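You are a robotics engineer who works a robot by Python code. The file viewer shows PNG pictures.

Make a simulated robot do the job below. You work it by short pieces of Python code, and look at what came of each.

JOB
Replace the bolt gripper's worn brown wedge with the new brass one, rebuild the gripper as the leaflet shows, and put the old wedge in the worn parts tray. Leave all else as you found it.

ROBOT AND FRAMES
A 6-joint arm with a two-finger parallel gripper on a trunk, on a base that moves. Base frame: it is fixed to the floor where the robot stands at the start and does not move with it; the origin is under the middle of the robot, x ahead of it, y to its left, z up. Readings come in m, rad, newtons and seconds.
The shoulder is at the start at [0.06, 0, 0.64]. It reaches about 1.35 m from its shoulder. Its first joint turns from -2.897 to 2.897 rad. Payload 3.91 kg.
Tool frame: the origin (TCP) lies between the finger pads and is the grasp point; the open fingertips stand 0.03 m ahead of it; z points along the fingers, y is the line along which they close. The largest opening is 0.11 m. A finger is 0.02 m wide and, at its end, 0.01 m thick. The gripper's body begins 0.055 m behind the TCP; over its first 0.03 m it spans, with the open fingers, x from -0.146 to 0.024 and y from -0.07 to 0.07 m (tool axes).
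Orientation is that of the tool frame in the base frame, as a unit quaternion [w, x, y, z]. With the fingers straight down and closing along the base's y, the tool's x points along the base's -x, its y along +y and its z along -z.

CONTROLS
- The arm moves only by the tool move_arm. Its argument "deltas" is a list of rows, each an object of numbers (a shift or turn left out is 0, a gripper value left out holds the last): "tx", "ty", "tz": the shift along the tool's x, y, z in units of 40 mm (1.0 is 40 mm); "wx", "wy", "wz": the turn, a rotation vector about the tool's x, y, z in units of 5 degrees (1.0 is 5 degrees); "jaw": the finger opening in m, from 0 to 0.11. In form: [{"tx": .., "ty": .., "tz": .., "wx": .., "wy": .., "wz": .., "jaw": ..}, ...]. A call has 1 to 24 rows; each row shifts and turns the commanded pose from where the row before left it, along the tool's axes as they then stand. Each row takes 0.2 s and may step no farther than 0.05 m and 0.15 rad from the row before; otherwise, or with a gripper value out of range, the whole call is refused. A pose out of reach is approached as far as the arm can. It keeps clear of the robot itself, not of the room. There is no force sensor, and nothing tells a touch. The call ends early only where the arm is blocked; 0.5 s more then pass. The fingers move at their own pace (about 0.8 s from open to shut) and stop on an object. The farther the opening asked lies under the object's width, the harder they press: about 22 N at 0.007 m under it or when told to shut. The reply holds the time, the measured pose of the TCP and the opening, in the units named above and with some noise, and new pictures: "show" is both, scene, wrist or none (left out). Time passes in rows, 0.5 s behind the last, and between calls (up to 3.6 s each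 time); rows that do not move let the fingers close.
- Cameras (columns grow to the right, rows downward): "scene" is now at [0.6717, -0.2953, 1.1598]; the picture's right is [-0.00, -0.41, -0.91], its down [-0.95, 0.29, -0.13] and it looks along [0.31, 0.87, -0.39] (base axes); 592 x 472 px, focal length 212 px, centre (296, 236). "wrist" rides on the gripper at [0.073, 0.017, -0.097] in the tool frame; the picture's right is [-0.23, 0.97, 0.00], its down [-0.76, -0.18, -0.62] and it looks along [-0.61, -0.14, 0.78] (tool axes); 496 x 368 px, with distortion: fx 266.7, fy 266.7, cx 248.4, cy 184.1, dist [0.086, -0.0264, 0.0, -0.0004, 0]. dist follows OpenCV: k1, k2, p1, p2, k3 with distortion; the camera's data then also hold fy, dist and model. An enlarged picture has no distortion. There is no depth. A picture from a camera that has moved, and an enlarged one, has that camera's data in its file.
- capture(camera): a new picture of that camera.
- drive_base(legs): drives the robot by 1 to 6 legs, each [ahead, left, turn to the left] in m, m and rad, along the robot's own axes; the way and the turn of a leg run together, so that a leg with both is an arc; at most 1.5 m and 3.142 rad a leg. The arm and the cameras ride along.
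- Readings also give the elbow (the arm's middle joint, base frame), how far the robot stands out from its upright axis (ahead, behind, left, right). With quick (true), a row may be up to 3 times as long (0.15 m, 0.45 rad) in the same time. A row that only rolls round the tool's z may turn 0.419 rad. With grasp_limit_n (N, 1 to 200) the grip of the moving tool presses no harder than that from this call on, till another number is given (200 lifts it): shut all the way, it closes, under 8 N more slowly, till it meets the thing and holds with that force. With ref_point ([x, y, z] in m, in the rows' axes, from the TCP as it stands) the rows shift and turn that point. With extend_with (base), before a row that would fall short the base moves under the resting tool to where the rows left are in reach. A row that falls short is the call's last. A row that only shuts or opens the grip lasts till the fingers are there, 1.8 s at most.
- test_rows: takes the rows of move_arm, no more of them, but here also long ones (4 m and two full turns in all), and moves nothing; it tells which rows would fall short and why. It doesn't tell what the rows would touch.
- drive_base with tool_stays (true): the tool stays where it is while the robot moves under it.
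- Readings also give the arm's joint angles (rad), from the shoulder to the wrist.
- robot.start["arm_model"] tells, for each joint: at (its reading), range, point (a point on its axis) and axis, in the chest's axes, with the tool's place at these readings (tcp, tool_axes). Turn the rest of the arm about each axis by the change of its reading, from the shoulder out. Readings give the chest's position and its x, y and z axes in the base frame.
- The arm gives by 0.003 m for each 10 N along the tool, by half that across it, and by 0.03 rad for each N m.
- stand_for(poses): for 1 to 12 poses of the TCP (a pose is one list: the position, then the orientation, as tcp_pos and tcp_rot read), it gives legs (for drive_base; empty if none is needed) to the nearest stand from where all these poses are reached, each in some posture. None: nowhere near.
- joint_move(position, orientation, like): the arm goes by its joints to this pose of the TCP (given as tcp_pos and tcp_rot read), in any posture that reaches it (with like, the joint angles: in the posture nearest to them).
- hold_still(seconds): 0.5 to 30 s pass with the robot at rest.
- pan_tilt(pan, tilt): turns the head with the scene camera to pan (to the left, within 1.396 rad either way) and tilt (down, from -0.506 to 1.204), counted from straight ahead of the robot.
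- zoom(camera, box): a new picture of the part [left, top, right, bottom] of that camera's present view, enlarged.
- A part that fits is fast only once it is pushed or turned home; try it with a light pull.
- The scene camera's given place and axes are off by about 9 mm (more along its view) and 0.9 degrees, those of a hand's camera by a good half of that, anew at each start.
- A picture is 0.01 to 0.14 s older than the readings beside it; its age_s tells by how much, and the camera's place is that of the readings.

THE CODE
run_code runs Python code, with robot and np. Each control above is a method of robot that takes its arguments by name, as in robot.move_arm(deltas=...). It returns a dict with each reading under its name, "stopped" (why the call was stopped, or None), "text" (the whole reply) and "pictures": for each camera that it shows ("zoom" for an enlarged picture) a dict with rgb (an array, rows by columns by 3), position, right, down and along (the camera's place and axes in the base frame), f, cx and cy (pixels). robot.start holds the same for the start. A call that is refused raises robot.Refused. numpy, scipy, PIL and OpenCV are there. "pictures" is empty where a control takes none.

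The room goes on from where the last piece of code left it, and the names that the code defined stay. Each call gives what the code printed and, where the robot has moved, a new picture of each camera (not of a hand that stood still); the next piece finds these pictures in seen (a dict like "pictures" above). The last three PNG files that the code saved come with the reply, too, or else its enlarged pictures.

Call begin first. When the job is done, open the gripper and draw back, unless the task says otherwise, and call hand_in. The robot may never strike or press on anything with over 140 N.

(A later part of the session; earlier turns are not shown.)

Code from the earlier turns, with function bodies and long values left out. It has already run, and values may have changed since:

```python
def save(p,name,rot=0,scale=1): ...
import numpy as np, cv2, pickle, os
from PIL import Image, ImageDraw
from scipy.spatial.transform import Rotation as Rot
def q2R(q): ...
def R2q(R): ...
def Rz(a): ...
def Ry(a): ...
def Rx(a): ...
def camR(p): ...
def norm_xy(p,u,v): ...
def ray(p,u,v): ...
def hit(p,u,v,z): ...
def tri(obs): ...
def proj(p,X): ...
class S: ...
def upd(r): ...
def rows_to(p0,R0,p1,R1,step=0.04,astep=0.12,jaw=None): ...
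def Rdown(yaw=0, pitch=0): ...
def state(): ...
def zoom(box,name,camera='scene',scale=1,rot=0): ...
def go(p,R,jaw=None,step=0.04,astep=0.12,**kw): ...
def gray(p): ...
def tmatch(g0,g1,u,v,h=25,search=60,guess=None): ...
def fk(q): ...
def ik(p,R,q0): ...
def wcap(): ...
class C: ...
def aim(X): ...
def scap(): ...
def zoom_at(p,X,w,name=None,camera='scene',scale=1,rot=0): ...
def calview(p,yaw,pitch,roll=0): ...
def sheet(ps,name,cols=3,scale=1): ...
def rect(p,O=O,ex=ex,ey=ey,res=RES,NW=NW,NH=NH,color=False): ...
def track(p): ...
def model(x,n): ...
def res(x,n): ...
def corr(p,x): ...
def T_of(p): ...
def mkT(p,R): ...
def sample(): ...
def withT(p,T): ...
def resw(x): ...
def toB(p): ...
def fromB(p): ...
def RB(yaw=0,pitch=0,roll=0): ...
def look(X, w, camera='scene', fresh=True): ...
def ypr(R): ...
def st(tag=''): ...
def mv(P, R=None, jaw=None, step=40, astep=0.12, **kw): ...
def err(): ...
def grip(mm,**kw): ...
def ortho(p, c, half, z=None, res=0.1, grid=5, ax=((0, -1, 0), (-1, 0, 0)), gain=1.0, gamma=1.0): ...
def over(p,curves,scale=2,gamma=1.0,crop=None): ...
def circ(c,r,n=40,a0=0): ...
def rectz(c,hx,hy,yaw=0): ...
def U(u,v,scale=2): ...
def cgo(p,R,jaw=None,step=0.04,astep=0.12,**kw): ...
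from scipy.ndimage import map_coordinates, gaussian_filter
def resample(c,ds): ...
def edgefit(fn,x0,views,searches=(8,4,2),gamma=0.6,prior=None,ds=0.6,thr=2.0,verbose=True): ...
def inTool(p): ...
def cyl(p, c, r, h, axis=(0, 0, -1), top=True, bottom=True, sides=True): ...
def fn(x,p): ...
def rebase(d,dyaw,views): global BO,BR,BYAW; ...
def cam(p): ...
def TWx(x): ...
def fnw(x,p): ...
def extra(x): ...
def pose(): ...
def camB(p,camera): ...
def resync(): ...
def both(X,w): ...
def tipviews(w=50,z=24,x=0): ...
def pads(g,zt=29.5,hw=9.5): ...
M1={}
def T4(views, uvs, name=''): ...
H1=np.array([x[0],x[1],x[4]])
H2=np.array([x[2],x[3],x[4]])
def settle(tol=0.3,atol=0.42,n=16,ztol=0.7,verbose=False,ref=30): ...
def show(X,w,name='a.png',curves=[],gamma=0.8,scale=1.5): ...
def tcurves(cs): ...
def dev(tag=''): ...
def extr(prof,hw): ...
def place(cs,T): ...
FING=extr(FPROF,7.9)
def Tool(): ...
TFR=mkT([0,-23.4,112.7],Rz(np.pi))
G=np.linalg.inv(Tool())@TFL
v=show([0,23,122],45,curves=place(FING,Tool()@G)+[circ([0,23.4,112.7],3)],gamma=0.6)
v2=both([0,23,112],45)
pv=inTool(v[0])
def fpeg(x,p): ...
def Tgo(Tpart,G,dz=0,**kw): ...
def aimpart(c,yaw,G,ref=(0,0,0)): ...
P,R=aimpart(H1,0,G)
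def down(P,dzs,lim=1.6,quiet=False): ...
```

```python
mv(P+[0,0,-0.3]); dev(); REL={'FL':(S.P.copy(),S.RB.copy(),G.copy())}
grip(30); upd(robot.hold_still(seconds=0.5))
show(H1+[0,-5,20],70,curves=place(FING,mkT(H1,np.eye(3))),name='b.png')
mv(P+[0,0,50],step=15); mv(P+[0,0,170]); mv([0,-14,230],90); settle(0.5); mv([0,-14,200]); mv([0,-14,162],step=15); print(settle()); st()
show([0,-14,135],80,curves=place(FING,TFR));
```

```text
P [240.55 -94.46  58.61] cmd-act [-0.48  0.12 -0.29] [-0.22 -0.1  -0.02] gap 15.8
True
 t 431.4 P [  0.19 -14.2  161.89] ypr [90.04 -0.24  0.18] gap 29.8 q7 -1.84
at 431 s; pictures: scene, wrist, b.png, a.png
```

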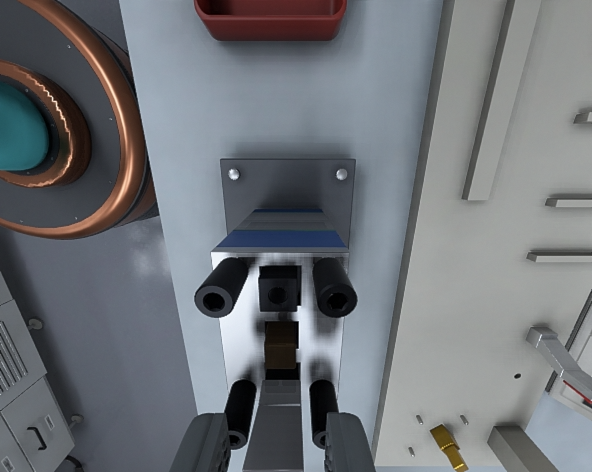

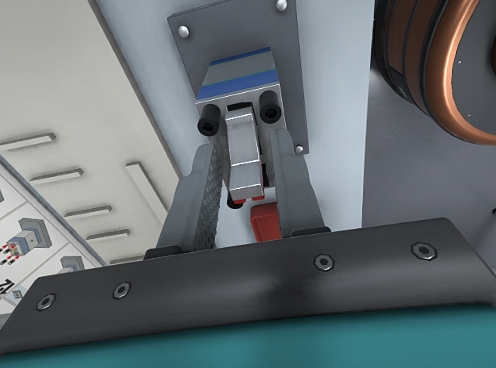

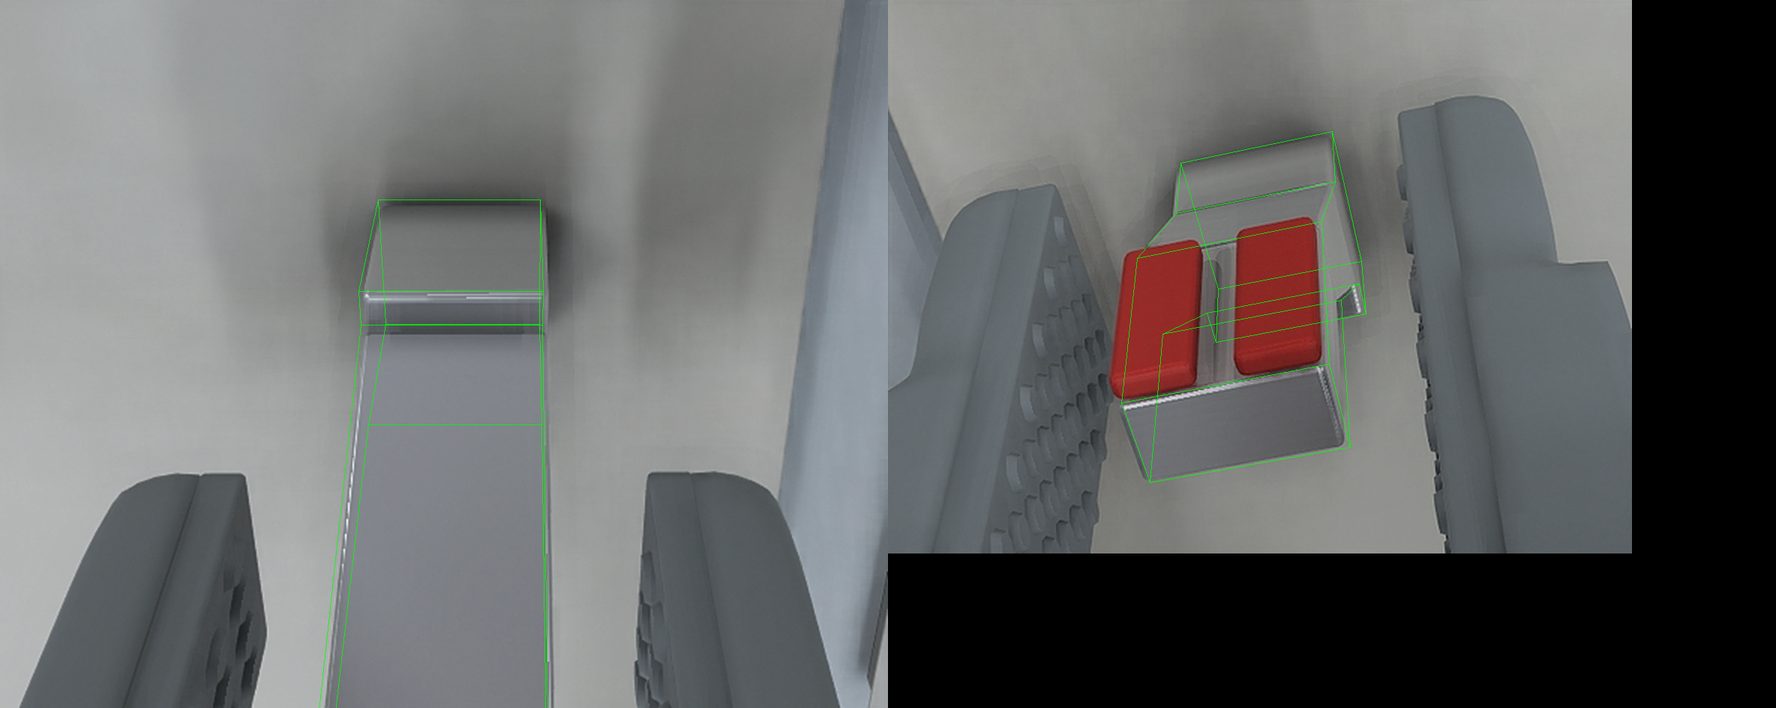

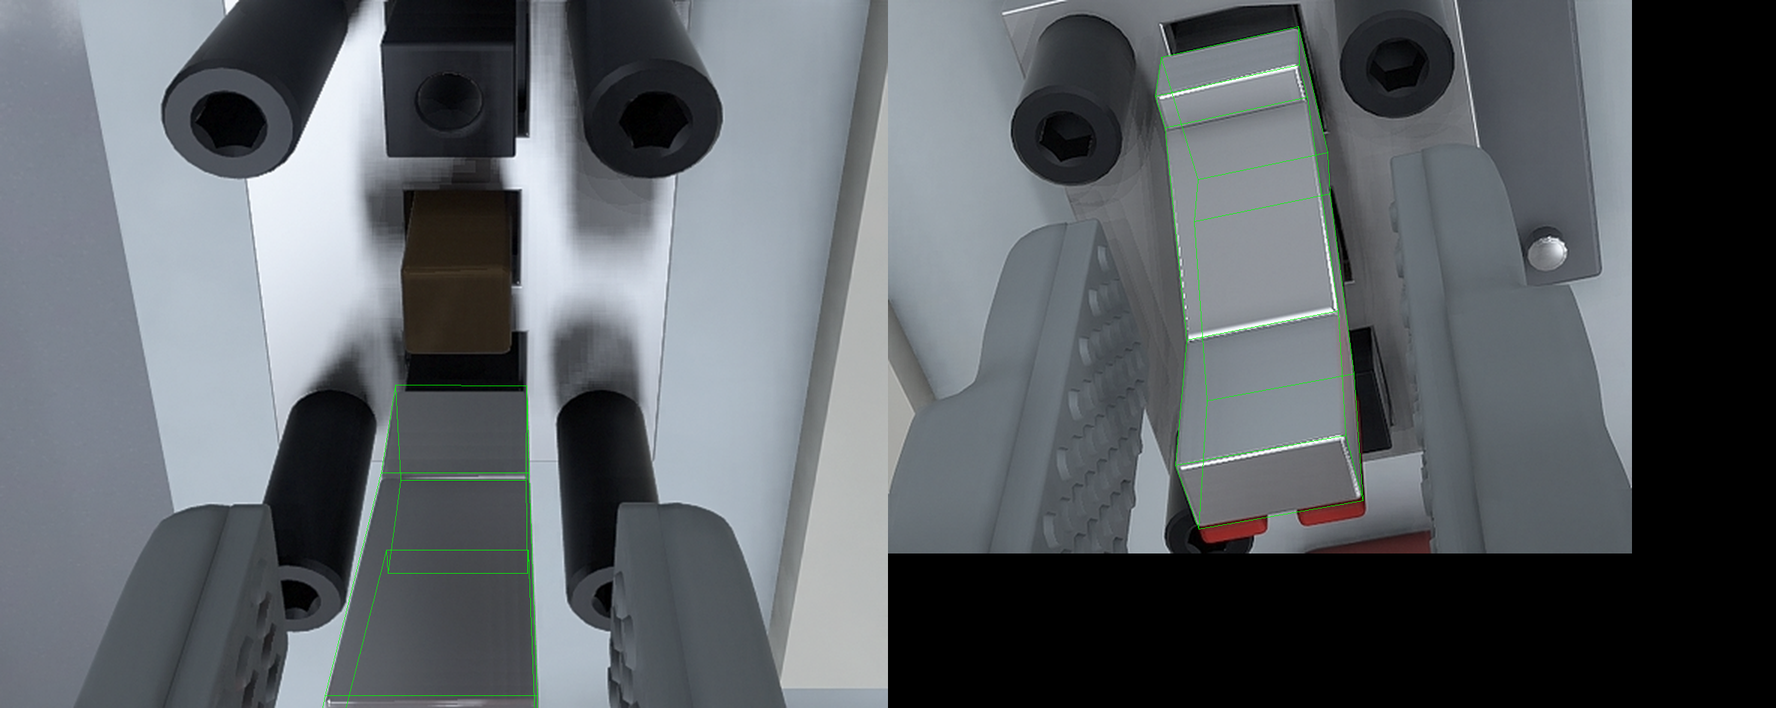

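```python
grip(0); upd(robot.hold_still(seconds=0.5)); dev('closed')
G=np.linalg.inv(Tool())@TFR
for dz in (2,3,4,5,8,12,20):
    mv([0,-14,162+dz]); upd(robot.move_arm(deltas=[{}])); dev(dz)
show([0,-20,135],60,curves=place(FING,Tool()@G),name='b.png');
mv([0,-14,230])
P,R=aimpart(H2,180,G); print(P,ypr(R))
mv([P[0]-60,P[1],230],R); mv(P+[0,0,120]); mv(P+[0,0,30],step=20); mv(P+[0,0,12],step=10); print(settle(ref=55)); dev()
show(H2+[0,0,8],50,curves=place(FING,Tool()@G)+[circ(H2,3.5)],gamma=0.8);
```

```text
closed P [ 1.3000e-01 -1.4370e+01  1.6183e+02] cmd-act [-0.13  0.37  0.17] [-0.28 -0.22 -0.05] gap 15.9
2 P [ 1.5000e-01 -1.3870e+01  1.6216e+02] cmd-act [-0.15 -0.13  1.84] [-0.26 -0.23 -0.05] gap 15.9
3 P [  0.22 -13.96 162.25] cmd-act [-0.22 -0.04  2.75] [-0.34 -0.25 -0.05] gap 15.9
4 P [  0.61 -13.68 165.97] cmd-act [-0.61 -0.32  0.03] [-0.25 -0.23 -0.04] gap 15.9
5 P [  0.61 -13.68 165.97] cmd-act [-0.61 -0.32  1.03] [-0.25 -0.23 -0.05] gap 15.9
8 P [  0.53 -13.97 169.67] cmd-act [-0.53 -0.03  0.33] [-0.25 -0.24 -0.04] gap 15.9
12 P [ -0.22 -13.68 174.07] cmd-act [ 0.22 -0.32 -0.07] [-0.25 -0.24 -0.04] gap 15.9
20 P [ -0.22 -14.09 182.57] cmd-act [ 0.22  0.09 -0.57] [-0.25 -0.23 -0.04] gap 15.9
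[ 239.98521669 -130.76377442   58.34519011] [90.04688215  0.          0.        ]
True
 P [ 240.33 -130.99   70.15] cmd-act [-0.35  0.23  0.2 ] [-0.27 -0.23  0.01] gap 15.9
at 446 s; pictures: scene, wrist, b.png, a.png
```

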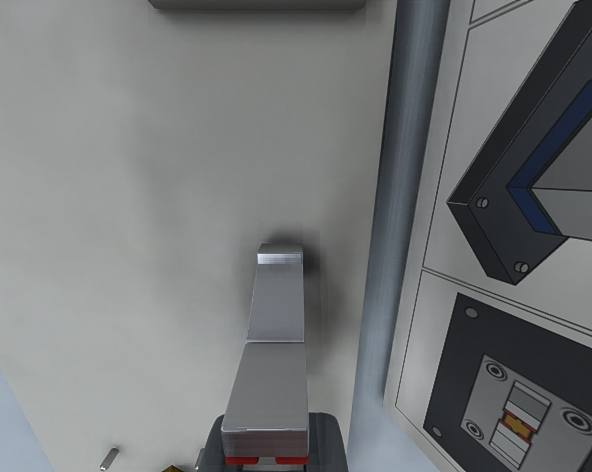

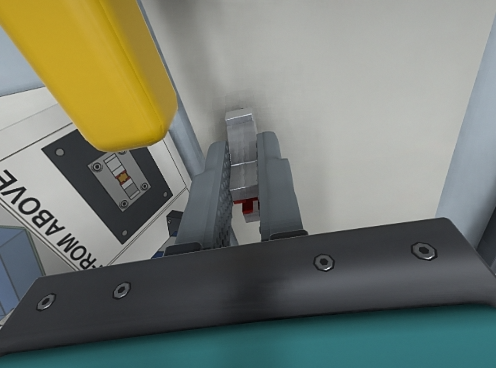

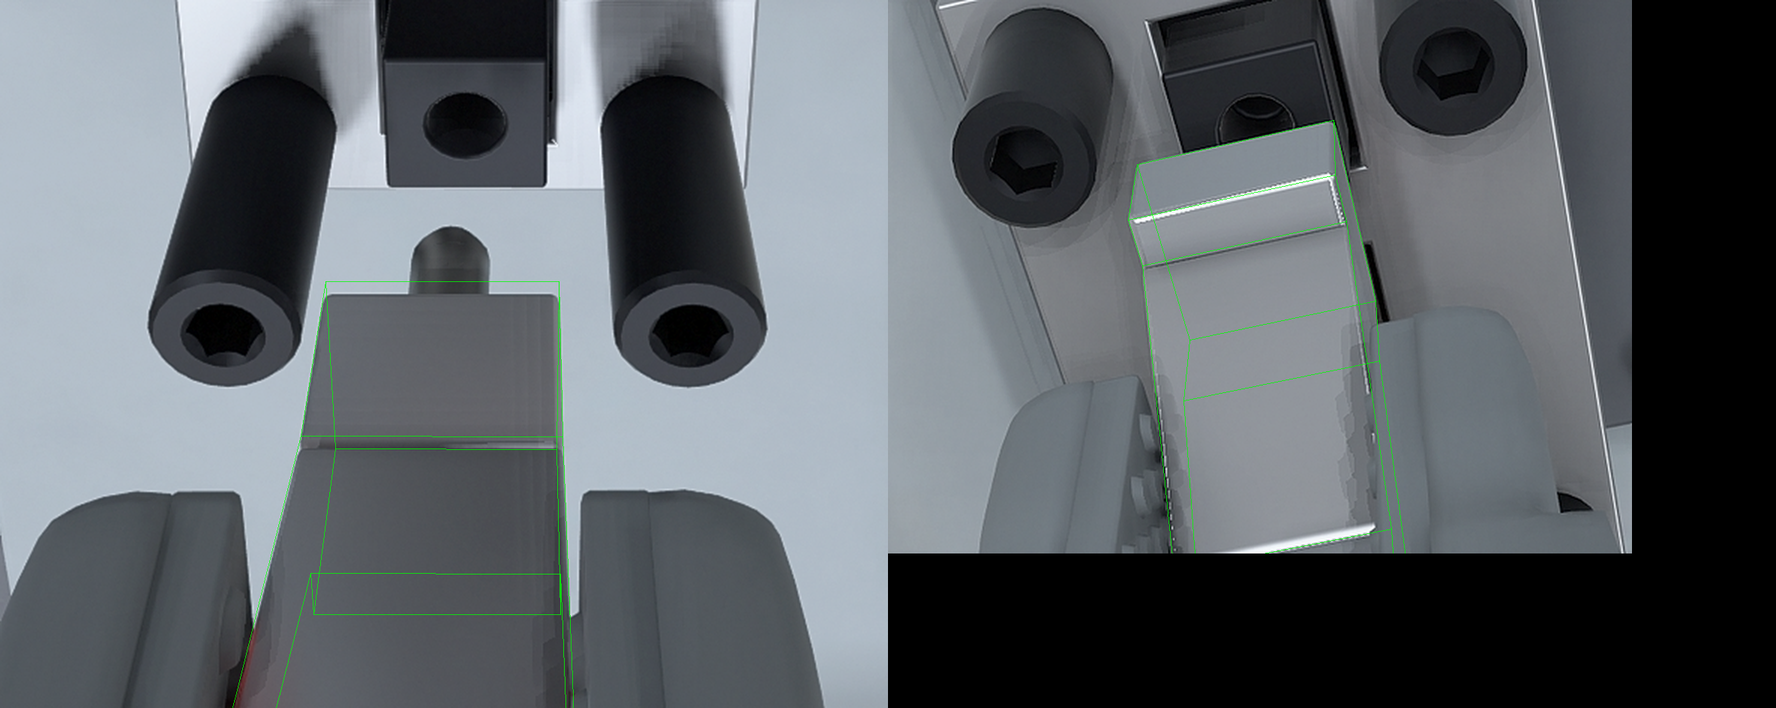

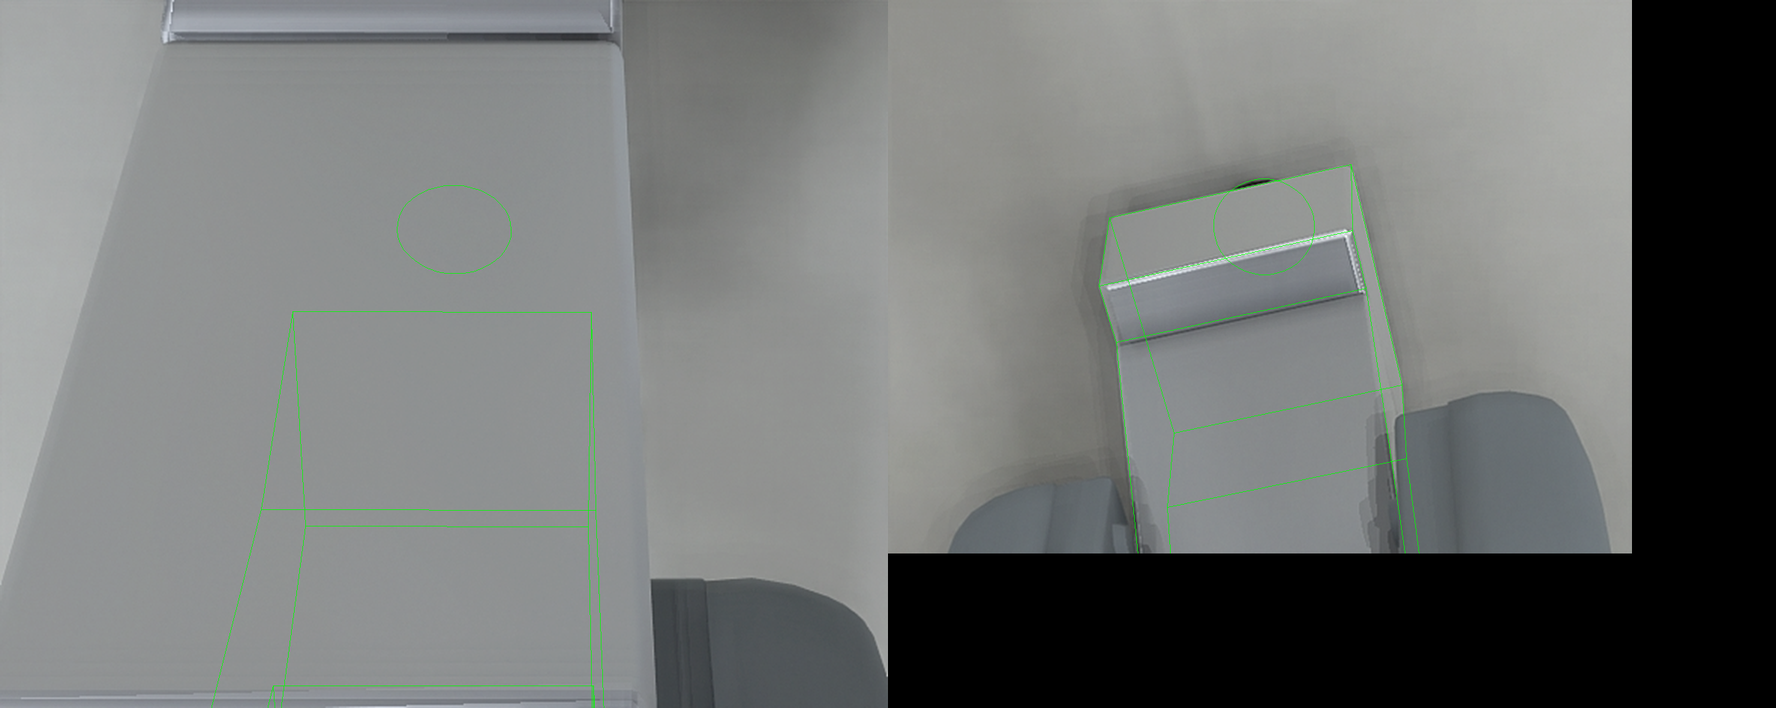

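```python
P=P+[0,0.3,0]
down(P,[10,8,6,4,2,1,0,-1,-2])
if S.P[2]-P[2]<0.6:
    mv(P+[0,0,-0.5]); dev(); REL['FR']=(S.P.copy(),S.RB.copy(),G.copy())
    grip(30); upd(robot.hold_still(seconds=0.5))
    mv(P+[0,0,50],step=15); mv(P+[0,0,130]); upd(robot.hold_still(seconds=0.5))
    show([240,-112,30],120,curves=place(FING,mkT(H1,np.eye(3)))+place(FING,mkT(H2,Rz(np.pi))))
```

```text
dz 10 act 9.6 e [-0.11  0.67  0.4 ] [-0.27 -0.24  0.  ]
dz 8 act 8.0 e [ 0.09  0.21 -0.  ] [-0.27 -0.23  0.  ]
dz 6 act 5.51 e [ 0.18 -0.22  0.49] [-0.27 -0.22  0.  ]
dz 4 act 4.1 e [ 0.28 -0.53 -0.1 ] [-0.2  -0.18  0.01]
dz 2 act 2.07 e [ 0.3  -0.44 -0.07] [-0.22 -0.17 -0.  ]
dz 1 act 1.48 e [ 0.29 -0.06 -0.48] [-0.29 -0.19 -0.01]
dz 0 act 0.0 e [ 0.31  0.46 -0.  ] [-0.27 -0.17 -0.01]
dz -1 act -0.06 e [ 0.37  0.38 -0.94] [-0.17 -0.13 -0.  ]
dz -2 act -0.06 e [ 0.4   0.19 -1.94] [-0.1  -0.1  -0.01]
 P [ 239.66 -130.68   58.29] cmd-act [ 0.33  0.22 -0.44] [-0.09 -0.15 -0.01] gap 15.9
at 458 s; pictures: scene, wrist, a.png
```

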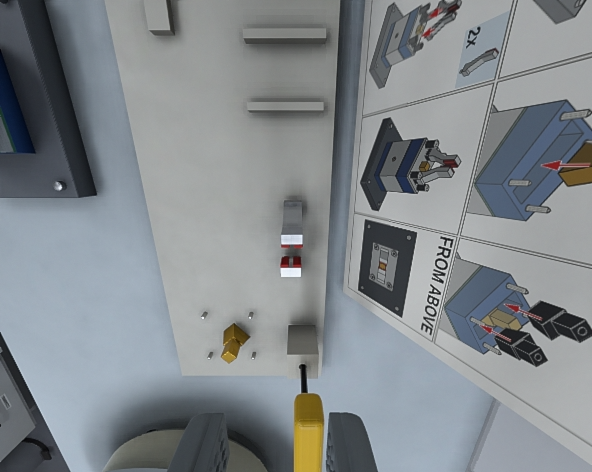

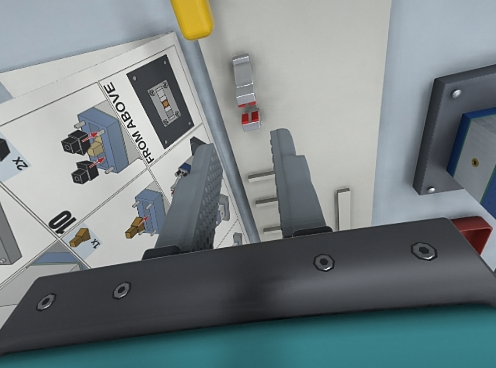

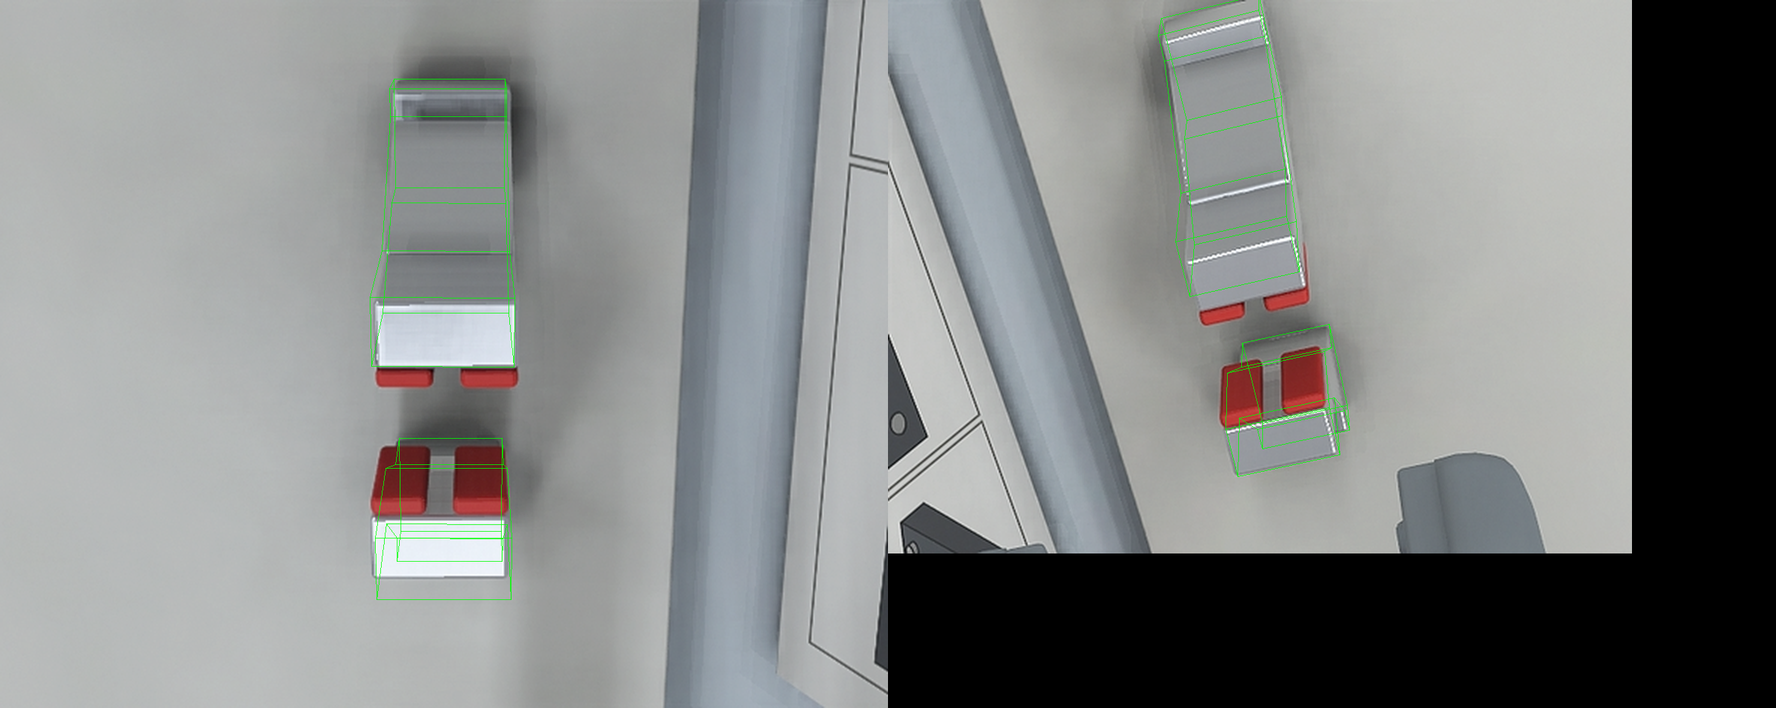

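```python
NUT={'A':np.array([18.,30]),'B':np.array([18.,-30]),'C':np.array([-18.,-30]),'D':np.array([-18.,30])}
mv([150,-130,220],90); mv([-78,0,215],0); upd(robot.hold_still(seconds=0.5)); st()
def nutviews(z=125.6,fresh=True):
    pose(); return {k:look(np.r_[c,z],22,fresh=False) for k,c in NUT.items()}
NV=nutviews()
sheet([ortho(NV[k],np.r_[NUT[k],125.6],8,res=0.04,grid=2,gamma=0.45) for k in 'ABDC'],'a.png',2)
p=look([0,0,112],95); Image.fromarray(over(p,[],2,0.6)).save('b.png')
```

```text
t 462.7 P [-76.05   1.64 216.25] ypr [-0.08  0.09  0.  ] gap 30.5 q7 -0.272
at 463 s; pictures: scene, wrist, a.png, b.png
```

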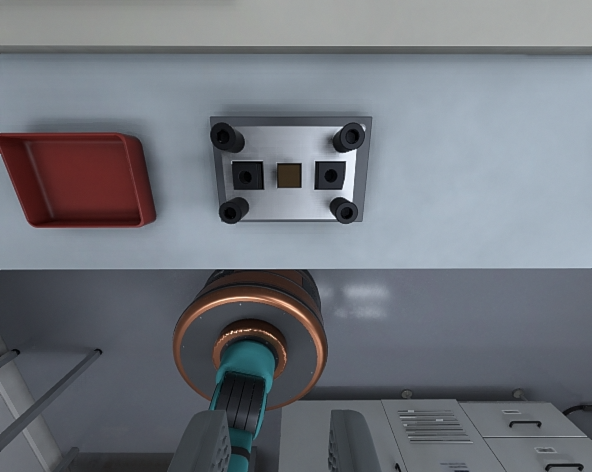

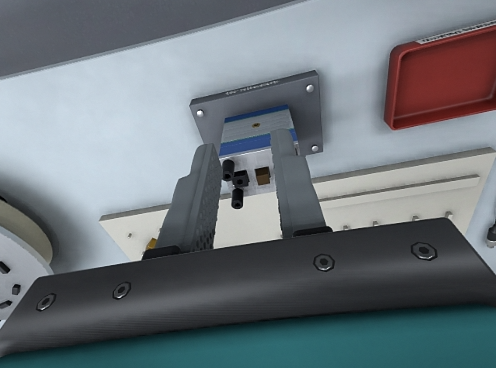

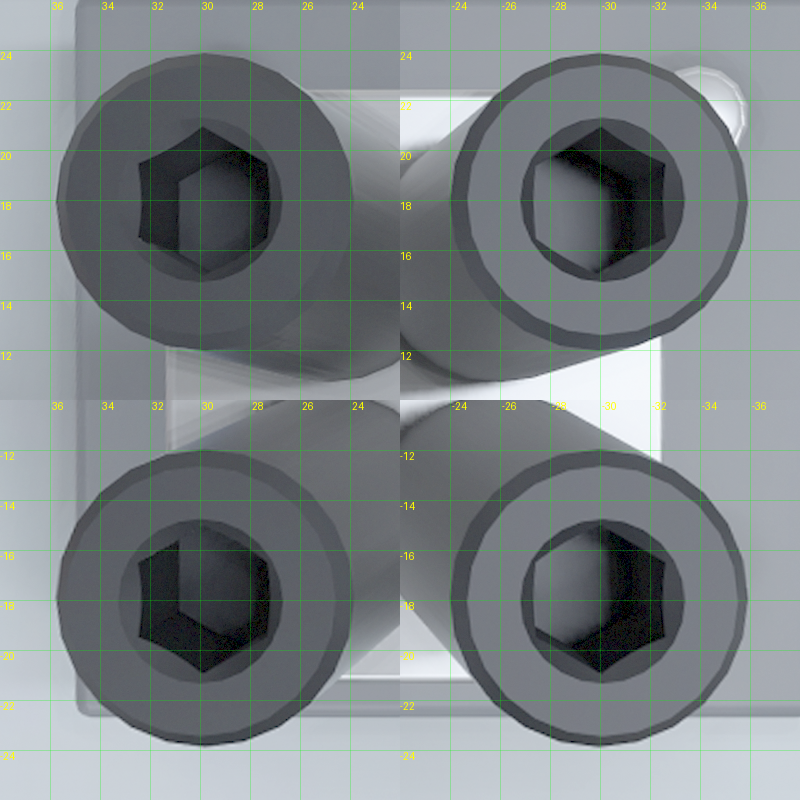

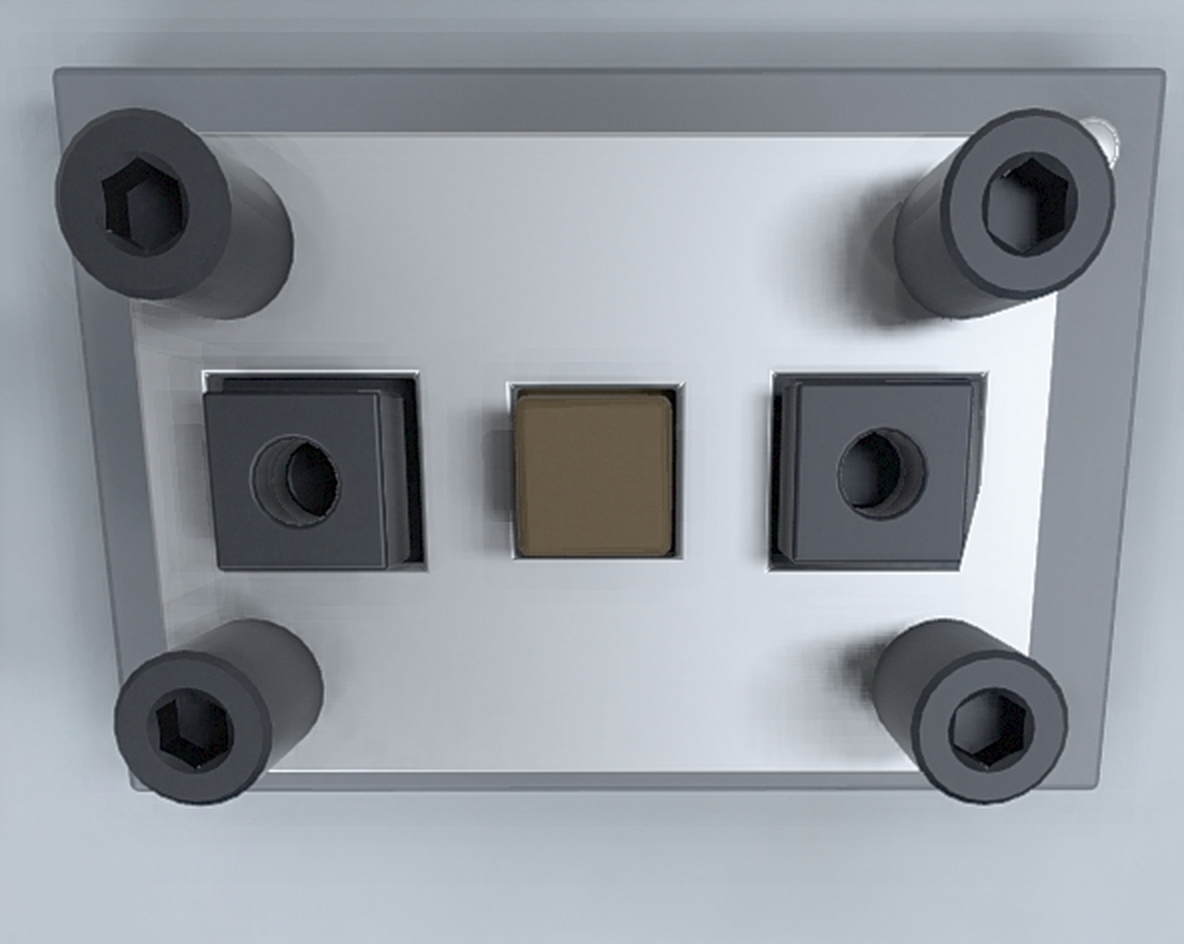

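```python
def hexfit(p,c,verbose=False):
    # centre from the nut's top rim, then the angle of the socket's corners
    x=edgefit(lambda x,p:[circ([x[0],x[1],c[2]],5.45),circ([x[0],x[1],c[2]],3.25)],c[:2],[p],(6,3),gamma=0.45,ds=0.3,thr=1,verbose=False)
    th=np.radians(np.arange(0,360,2.)); g=gaussian_filter(255*(gray(p)/255)**0.45,0.7); h=0
    for r,dz in((2.7,-0.45),(2.8,-0.4)):
        uv=proj(p,np.c_[x[0]+r*np.cos(th),x[1]+r*np.sin(th),np.full(len(th),c[2]+dz)])
        I=map_coordinates(g,[uv[:,1],uv[:,0]],order=1); h+=(-(I-I.mean())*np.exp(6j*th)).mean()
    return x,np.degrees(np.angle(h))/6,abs(h)
for k in NUT: print(k,hexfit(NV[k],np.r_[NUT[k],125.6]))
c=NUT['B']
mv([*c,190],0,jaw=22); mv([*c,160]); settle(0.5); mv([*c,143.5],step=10); settle(0.25); grip(0); upd(robot.hold_still(seconds=0.5)); dev('closed')
for a in (3,6,10,15,20):
    mv([*c,143.5],a); upd(robot.move_arm(deltas=[{}])); dev(a)
grip(22); mv([*c,190]); mv([-60,-20,200],0); upd(robot.hold_still(seconds=0.5))
p=look([*c,125.6],22); print(hexfit(p,np.r_[c,125.6])); Image.fromarray(ortho(p,np.r_[c,125.6],8,res=0.04,grid=2,gamma=0.45)).save('a.png')
```

```text
A (array([18.00371285, 29.9785195 ]), np.float64(-0.18761938390709312), np.float64(19.61392881828741))
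B (array([ 18.03460024, -30.0829613 ]), np.float64(-4.64130230571162), np.float64(4.3891310129931576))
C (array([-18.03894012, -30.09174997]), np.float64(1.4915594378918584), np.float64(12.083573489582879))
D (array([-18.04751055,  30.04744435]), np.float64(0.42132171441390537), np.float64(17.179524336416392))
settle left [0.13 0.35 0.08] [-0.02 -0.15  0.08]
closed P [ 17.94 -30.06 143.35] cmd-act [0.06 0.06 0.15] [-0.02 -0.17  0.09] gap 11.2
3 P [ 17.87 -30.15 143.33] cmd-act [0.13 0.15 0.17] [-0.03 -0.23  0.13] gap 11.2
6 P [ 18.05 -30.07 143.34] cmd-act [-0.05  0.07  0.16] [-0.02  0.13  0.13] gap 11.1
10 P [ 17.97 -30.02 143.32] cmd-act [0.03 0.02 0.18] [0.06 0.08 0.17] gap 11.1
15 P [ 18.26 -29.72 143.34] cmd-act [-0.26 -0.28  0.16] [0.09 0.08 0.1 ] gap 11.1
20 P [ 18.22 -29.84 143.28] cmd-act [-0.22 -0.16  0.22] [ 0.14 -0.    0.05] gap 11.1
(array([ 18.09324742, -29.96968373]), np.float64(8.898345377246574), np.float64(7.485053830006905))
at 486 s; pictures: scene, wrist, a.png
```

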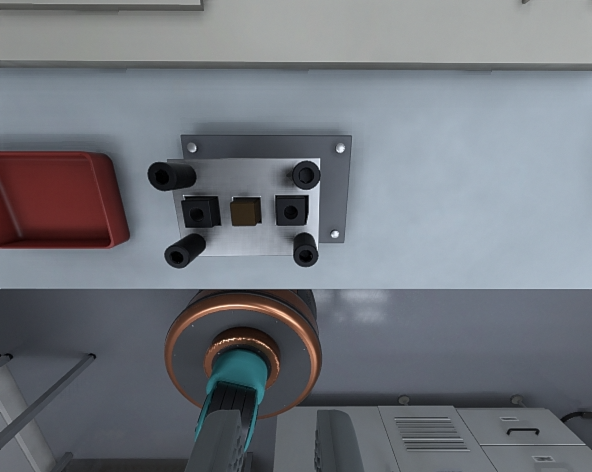

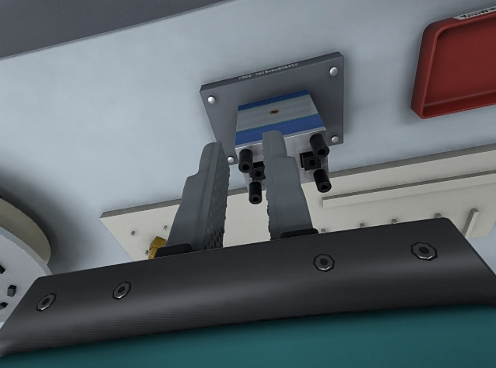

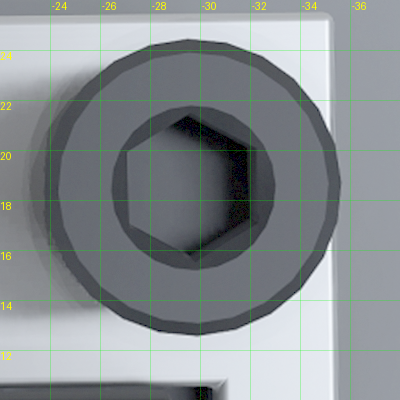

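```python
upd(robot.hold_still(seconds=1))
NV=nutviews(); st(); print(S.last['head pan, tilt'])
sheet([ortho(NV[k],np.r_[NUT[k],125.6],8,res=0.04,grid=2,gamma=0.45) for k in 'ABDC'],'a.png',2)
```

```text
t 487.4 P [-58.86 -20.15 199.86] ypr [ 0.15 -0.11  0.02] gap 22.0 q7 -0.305
[0.0, 0.298]
at 487 s; pictures: scene, wrist, a.png
```

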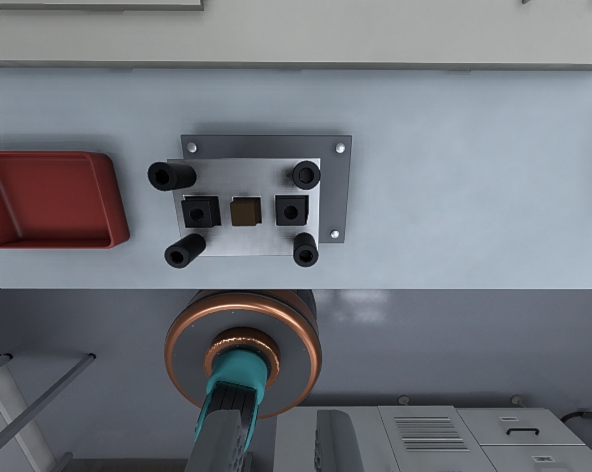

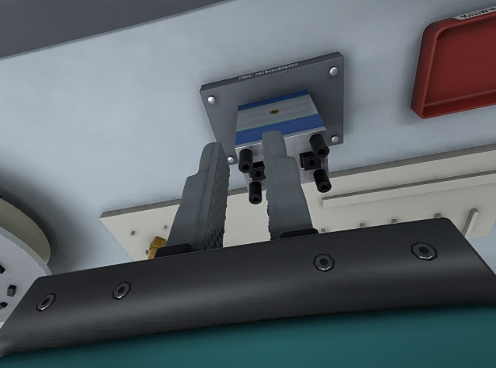

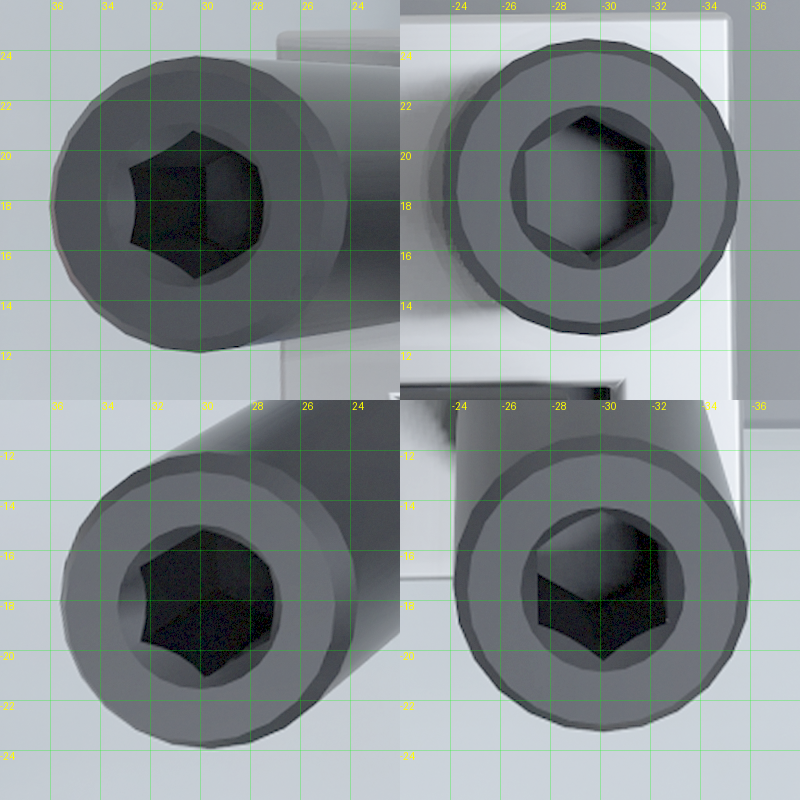

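```python
STK=np.zeros(3)
def TS(s=None):
    s=STK if s is None else s; return mkT([s[0],s[1],0],Rz(np.radians(s[2])))
def nutpos(k): return (TS()@np.r_[NUT[k],0,1])[:2]
def fstack(nuts='ABCD',plate=True):
    def f(x,p):
        T=TS(x);o=[]
        for k in nuts: o+=cyl(p,(T@np.r_[NUT[k],125.26,1])[:3],5.87,19.23)
        if plate: o+=place([rectz([0,0,106.03],25.68,37.62)],T)
        return o
    return f
def meas_stack(nuts='ABCD',plate=True,save_as=None,cams=('scene','wrist')):
    global STK
    pose(); vs=[look([0,0,112],110,c,fresh=False) for c in cams]; f=fstack(nuts,plate)
    STK=edgefit(f,STK,vs,(6,3,2),ds=0.8)
    if save_as: sheet([over(p,f(STK,p),1,0.6) for p in vs],save_as,2)
    return STK
mv([0,0,190],0); upd(robot.hold_still(seconds=0.5)); meas_stack(save_as='a.png')
mv([100,-150,215],90); mv([215,-215,205],90,jaw=110); upd(robot.hold_still(seconds=0.5))
KV=list(both([250,-230,95],150))+list(M1['key_a'])+list(M1['key_b'])
def boxsil(p,T,h,r):
    # outline of a box with rounded edges, as seen from the camera
    from scipy.spatial import ConvexHull
    g=np.array([[a,b,c] for a in(-1,1) for b in(-1,1) for c in(-1,1)])*(np.array(h)-r)
    g=g@T[:3,:3].T+T[:3,3]; H=ConvexHull(proj(p,g)).vertices; o=[]; cen=T[:3,3]
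    for i,j in zip(H,np.roll(H,-1)):
        n=np.cross(g[j]-g[i],g[i]-p['position']); n/=np.linalg.norm(n)
        if n@(g[i]-cen)<0:n=-n
        o.append(np.array([g[i]+r*n,g[j]+r*n]))
    return o
def TK(x): return mkT(x[:3],Rz(np.radians(x[5]))@Rot.from_rotvec(np.radians([x[3],x[4],0])).as_matrix())
def fkey(x,p):
    T=TK(x); o=boxsil(p,T,x[6:9],3.0)
    while len(o)<6: o.append(o[-1])
    return o[:6]+cyl(p,(T@[0,0,-25,1])[:3],2.7,40,-T[:3,2],top=False,bottom=False)
x0=[251,-229,116,0,0,1.5,8,42,9]
sheet([over(p,fkey(x0,p),1,0.8) for p in KV],'b.png',3)
```

```text
fit [0.25 0.03 0.68] n 1209 med 0.48 inl 0.84
at 495 s; pictures: scene, wrist, a.png, b.png
```

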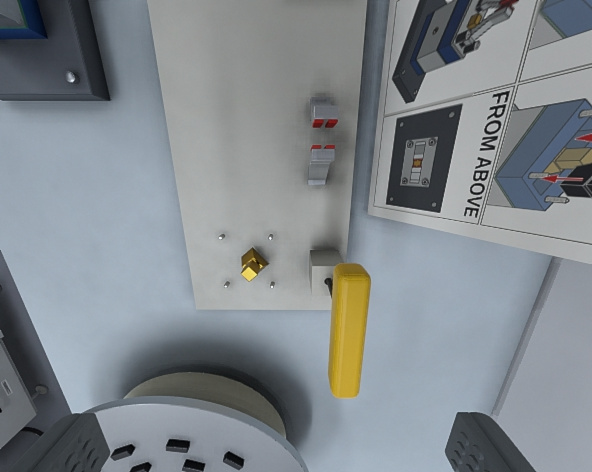

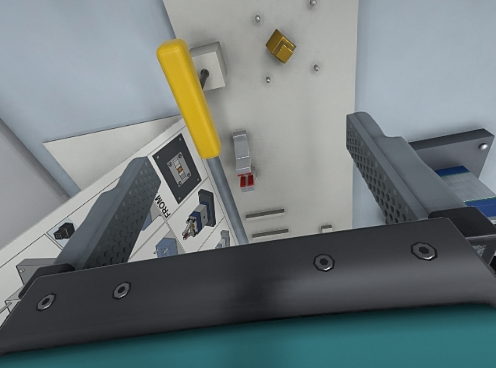

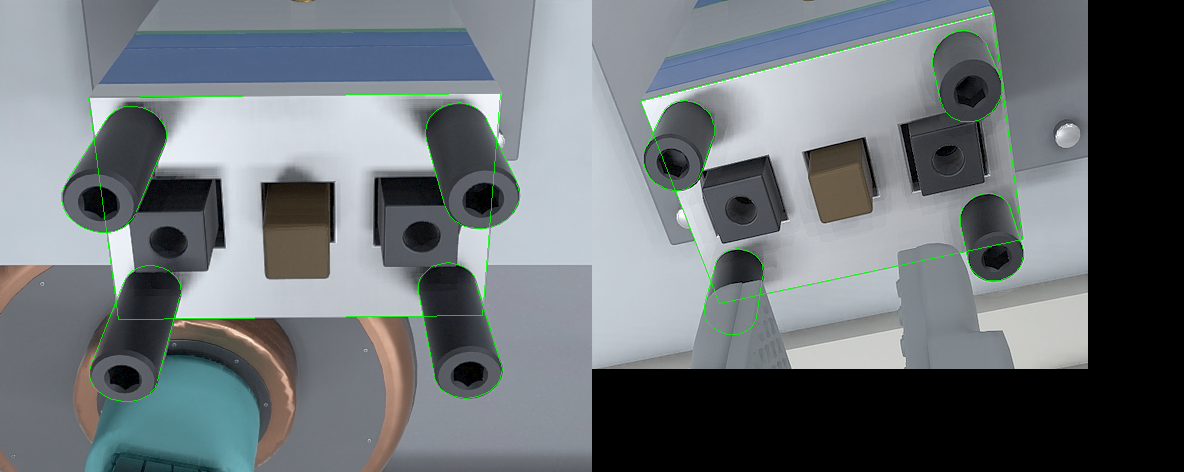

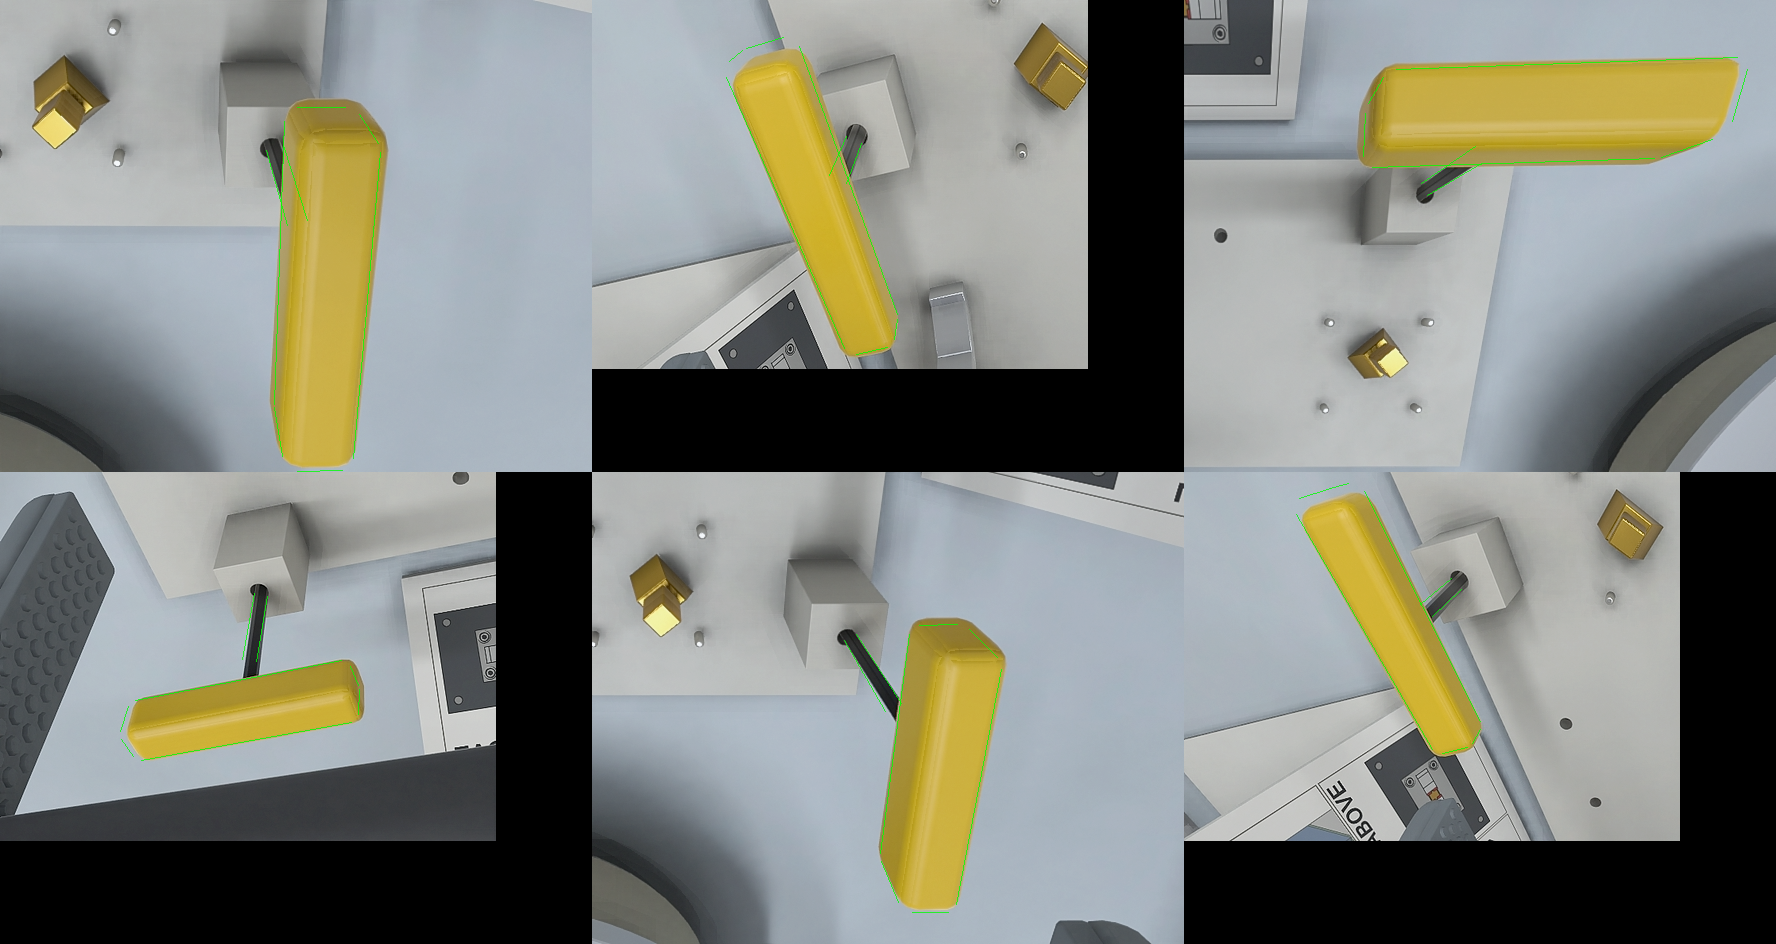

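```python
def boxsil(p,T,h,r,key='hull'):
    from scipy.spatial import ConvexHull
    g=np.array([[a,b,c] for a in(-1,1) for b in(-1,1) for c in(-1,1)])*(np.array(h)-r)
    g=g@T[:3,:3].T+T[:3,3]
    if key not in p: p[key]=ConvexHull(proj(p,g)).vertices
    H=p[key]; o=[]; cen=T[:3,3]
    for i,j in zip(H,np.roll(H,-1)):
        n=np.cross(g[j]-g[i],g[i]-p['position']); n/=np.linalg.norm(n)
        if n@(g[i]-cen)<0:n=-n
        o.append(np.array([g[i]+r*n,g[j]+r*n]))
    return o
def fkey(x,p):
    T=TK(x); return boxsil(p,T,x[6:9],x[9])+cyl(p,(T@[0,0,-25,1])[:3],2.7,40,-T[:3,2],top=False,bottom=False)
xk=edgefit(fkey,[251,-227.5,116,-1,0.5,1.5,8.3,40.5,9,3],KV,(10,5,3,2),ds=1.0)
sheet([over(p,fkey(xk,p),1,0.8) for p in KV],'b.png',3)
T=TK(xk); print([np.round((T@[0,0,-l,1])[:3],2) for l in(66,100)])
```

```text
fit [ 2.5120e+02 -2.2696e+02  1.1550e+02 -1.7000e+00  6.3000e-01 -2.0000e-02
  8.8500e+00  4.1730e+01  9.8500e+00  4.9000e+00] n 1565 med 0.25 inl 0.95
[array([ 250.48, -228.91,   49.54]), array([ 250.11, -229.92,   15.55])]
at 495 s; pictures: b.png
```

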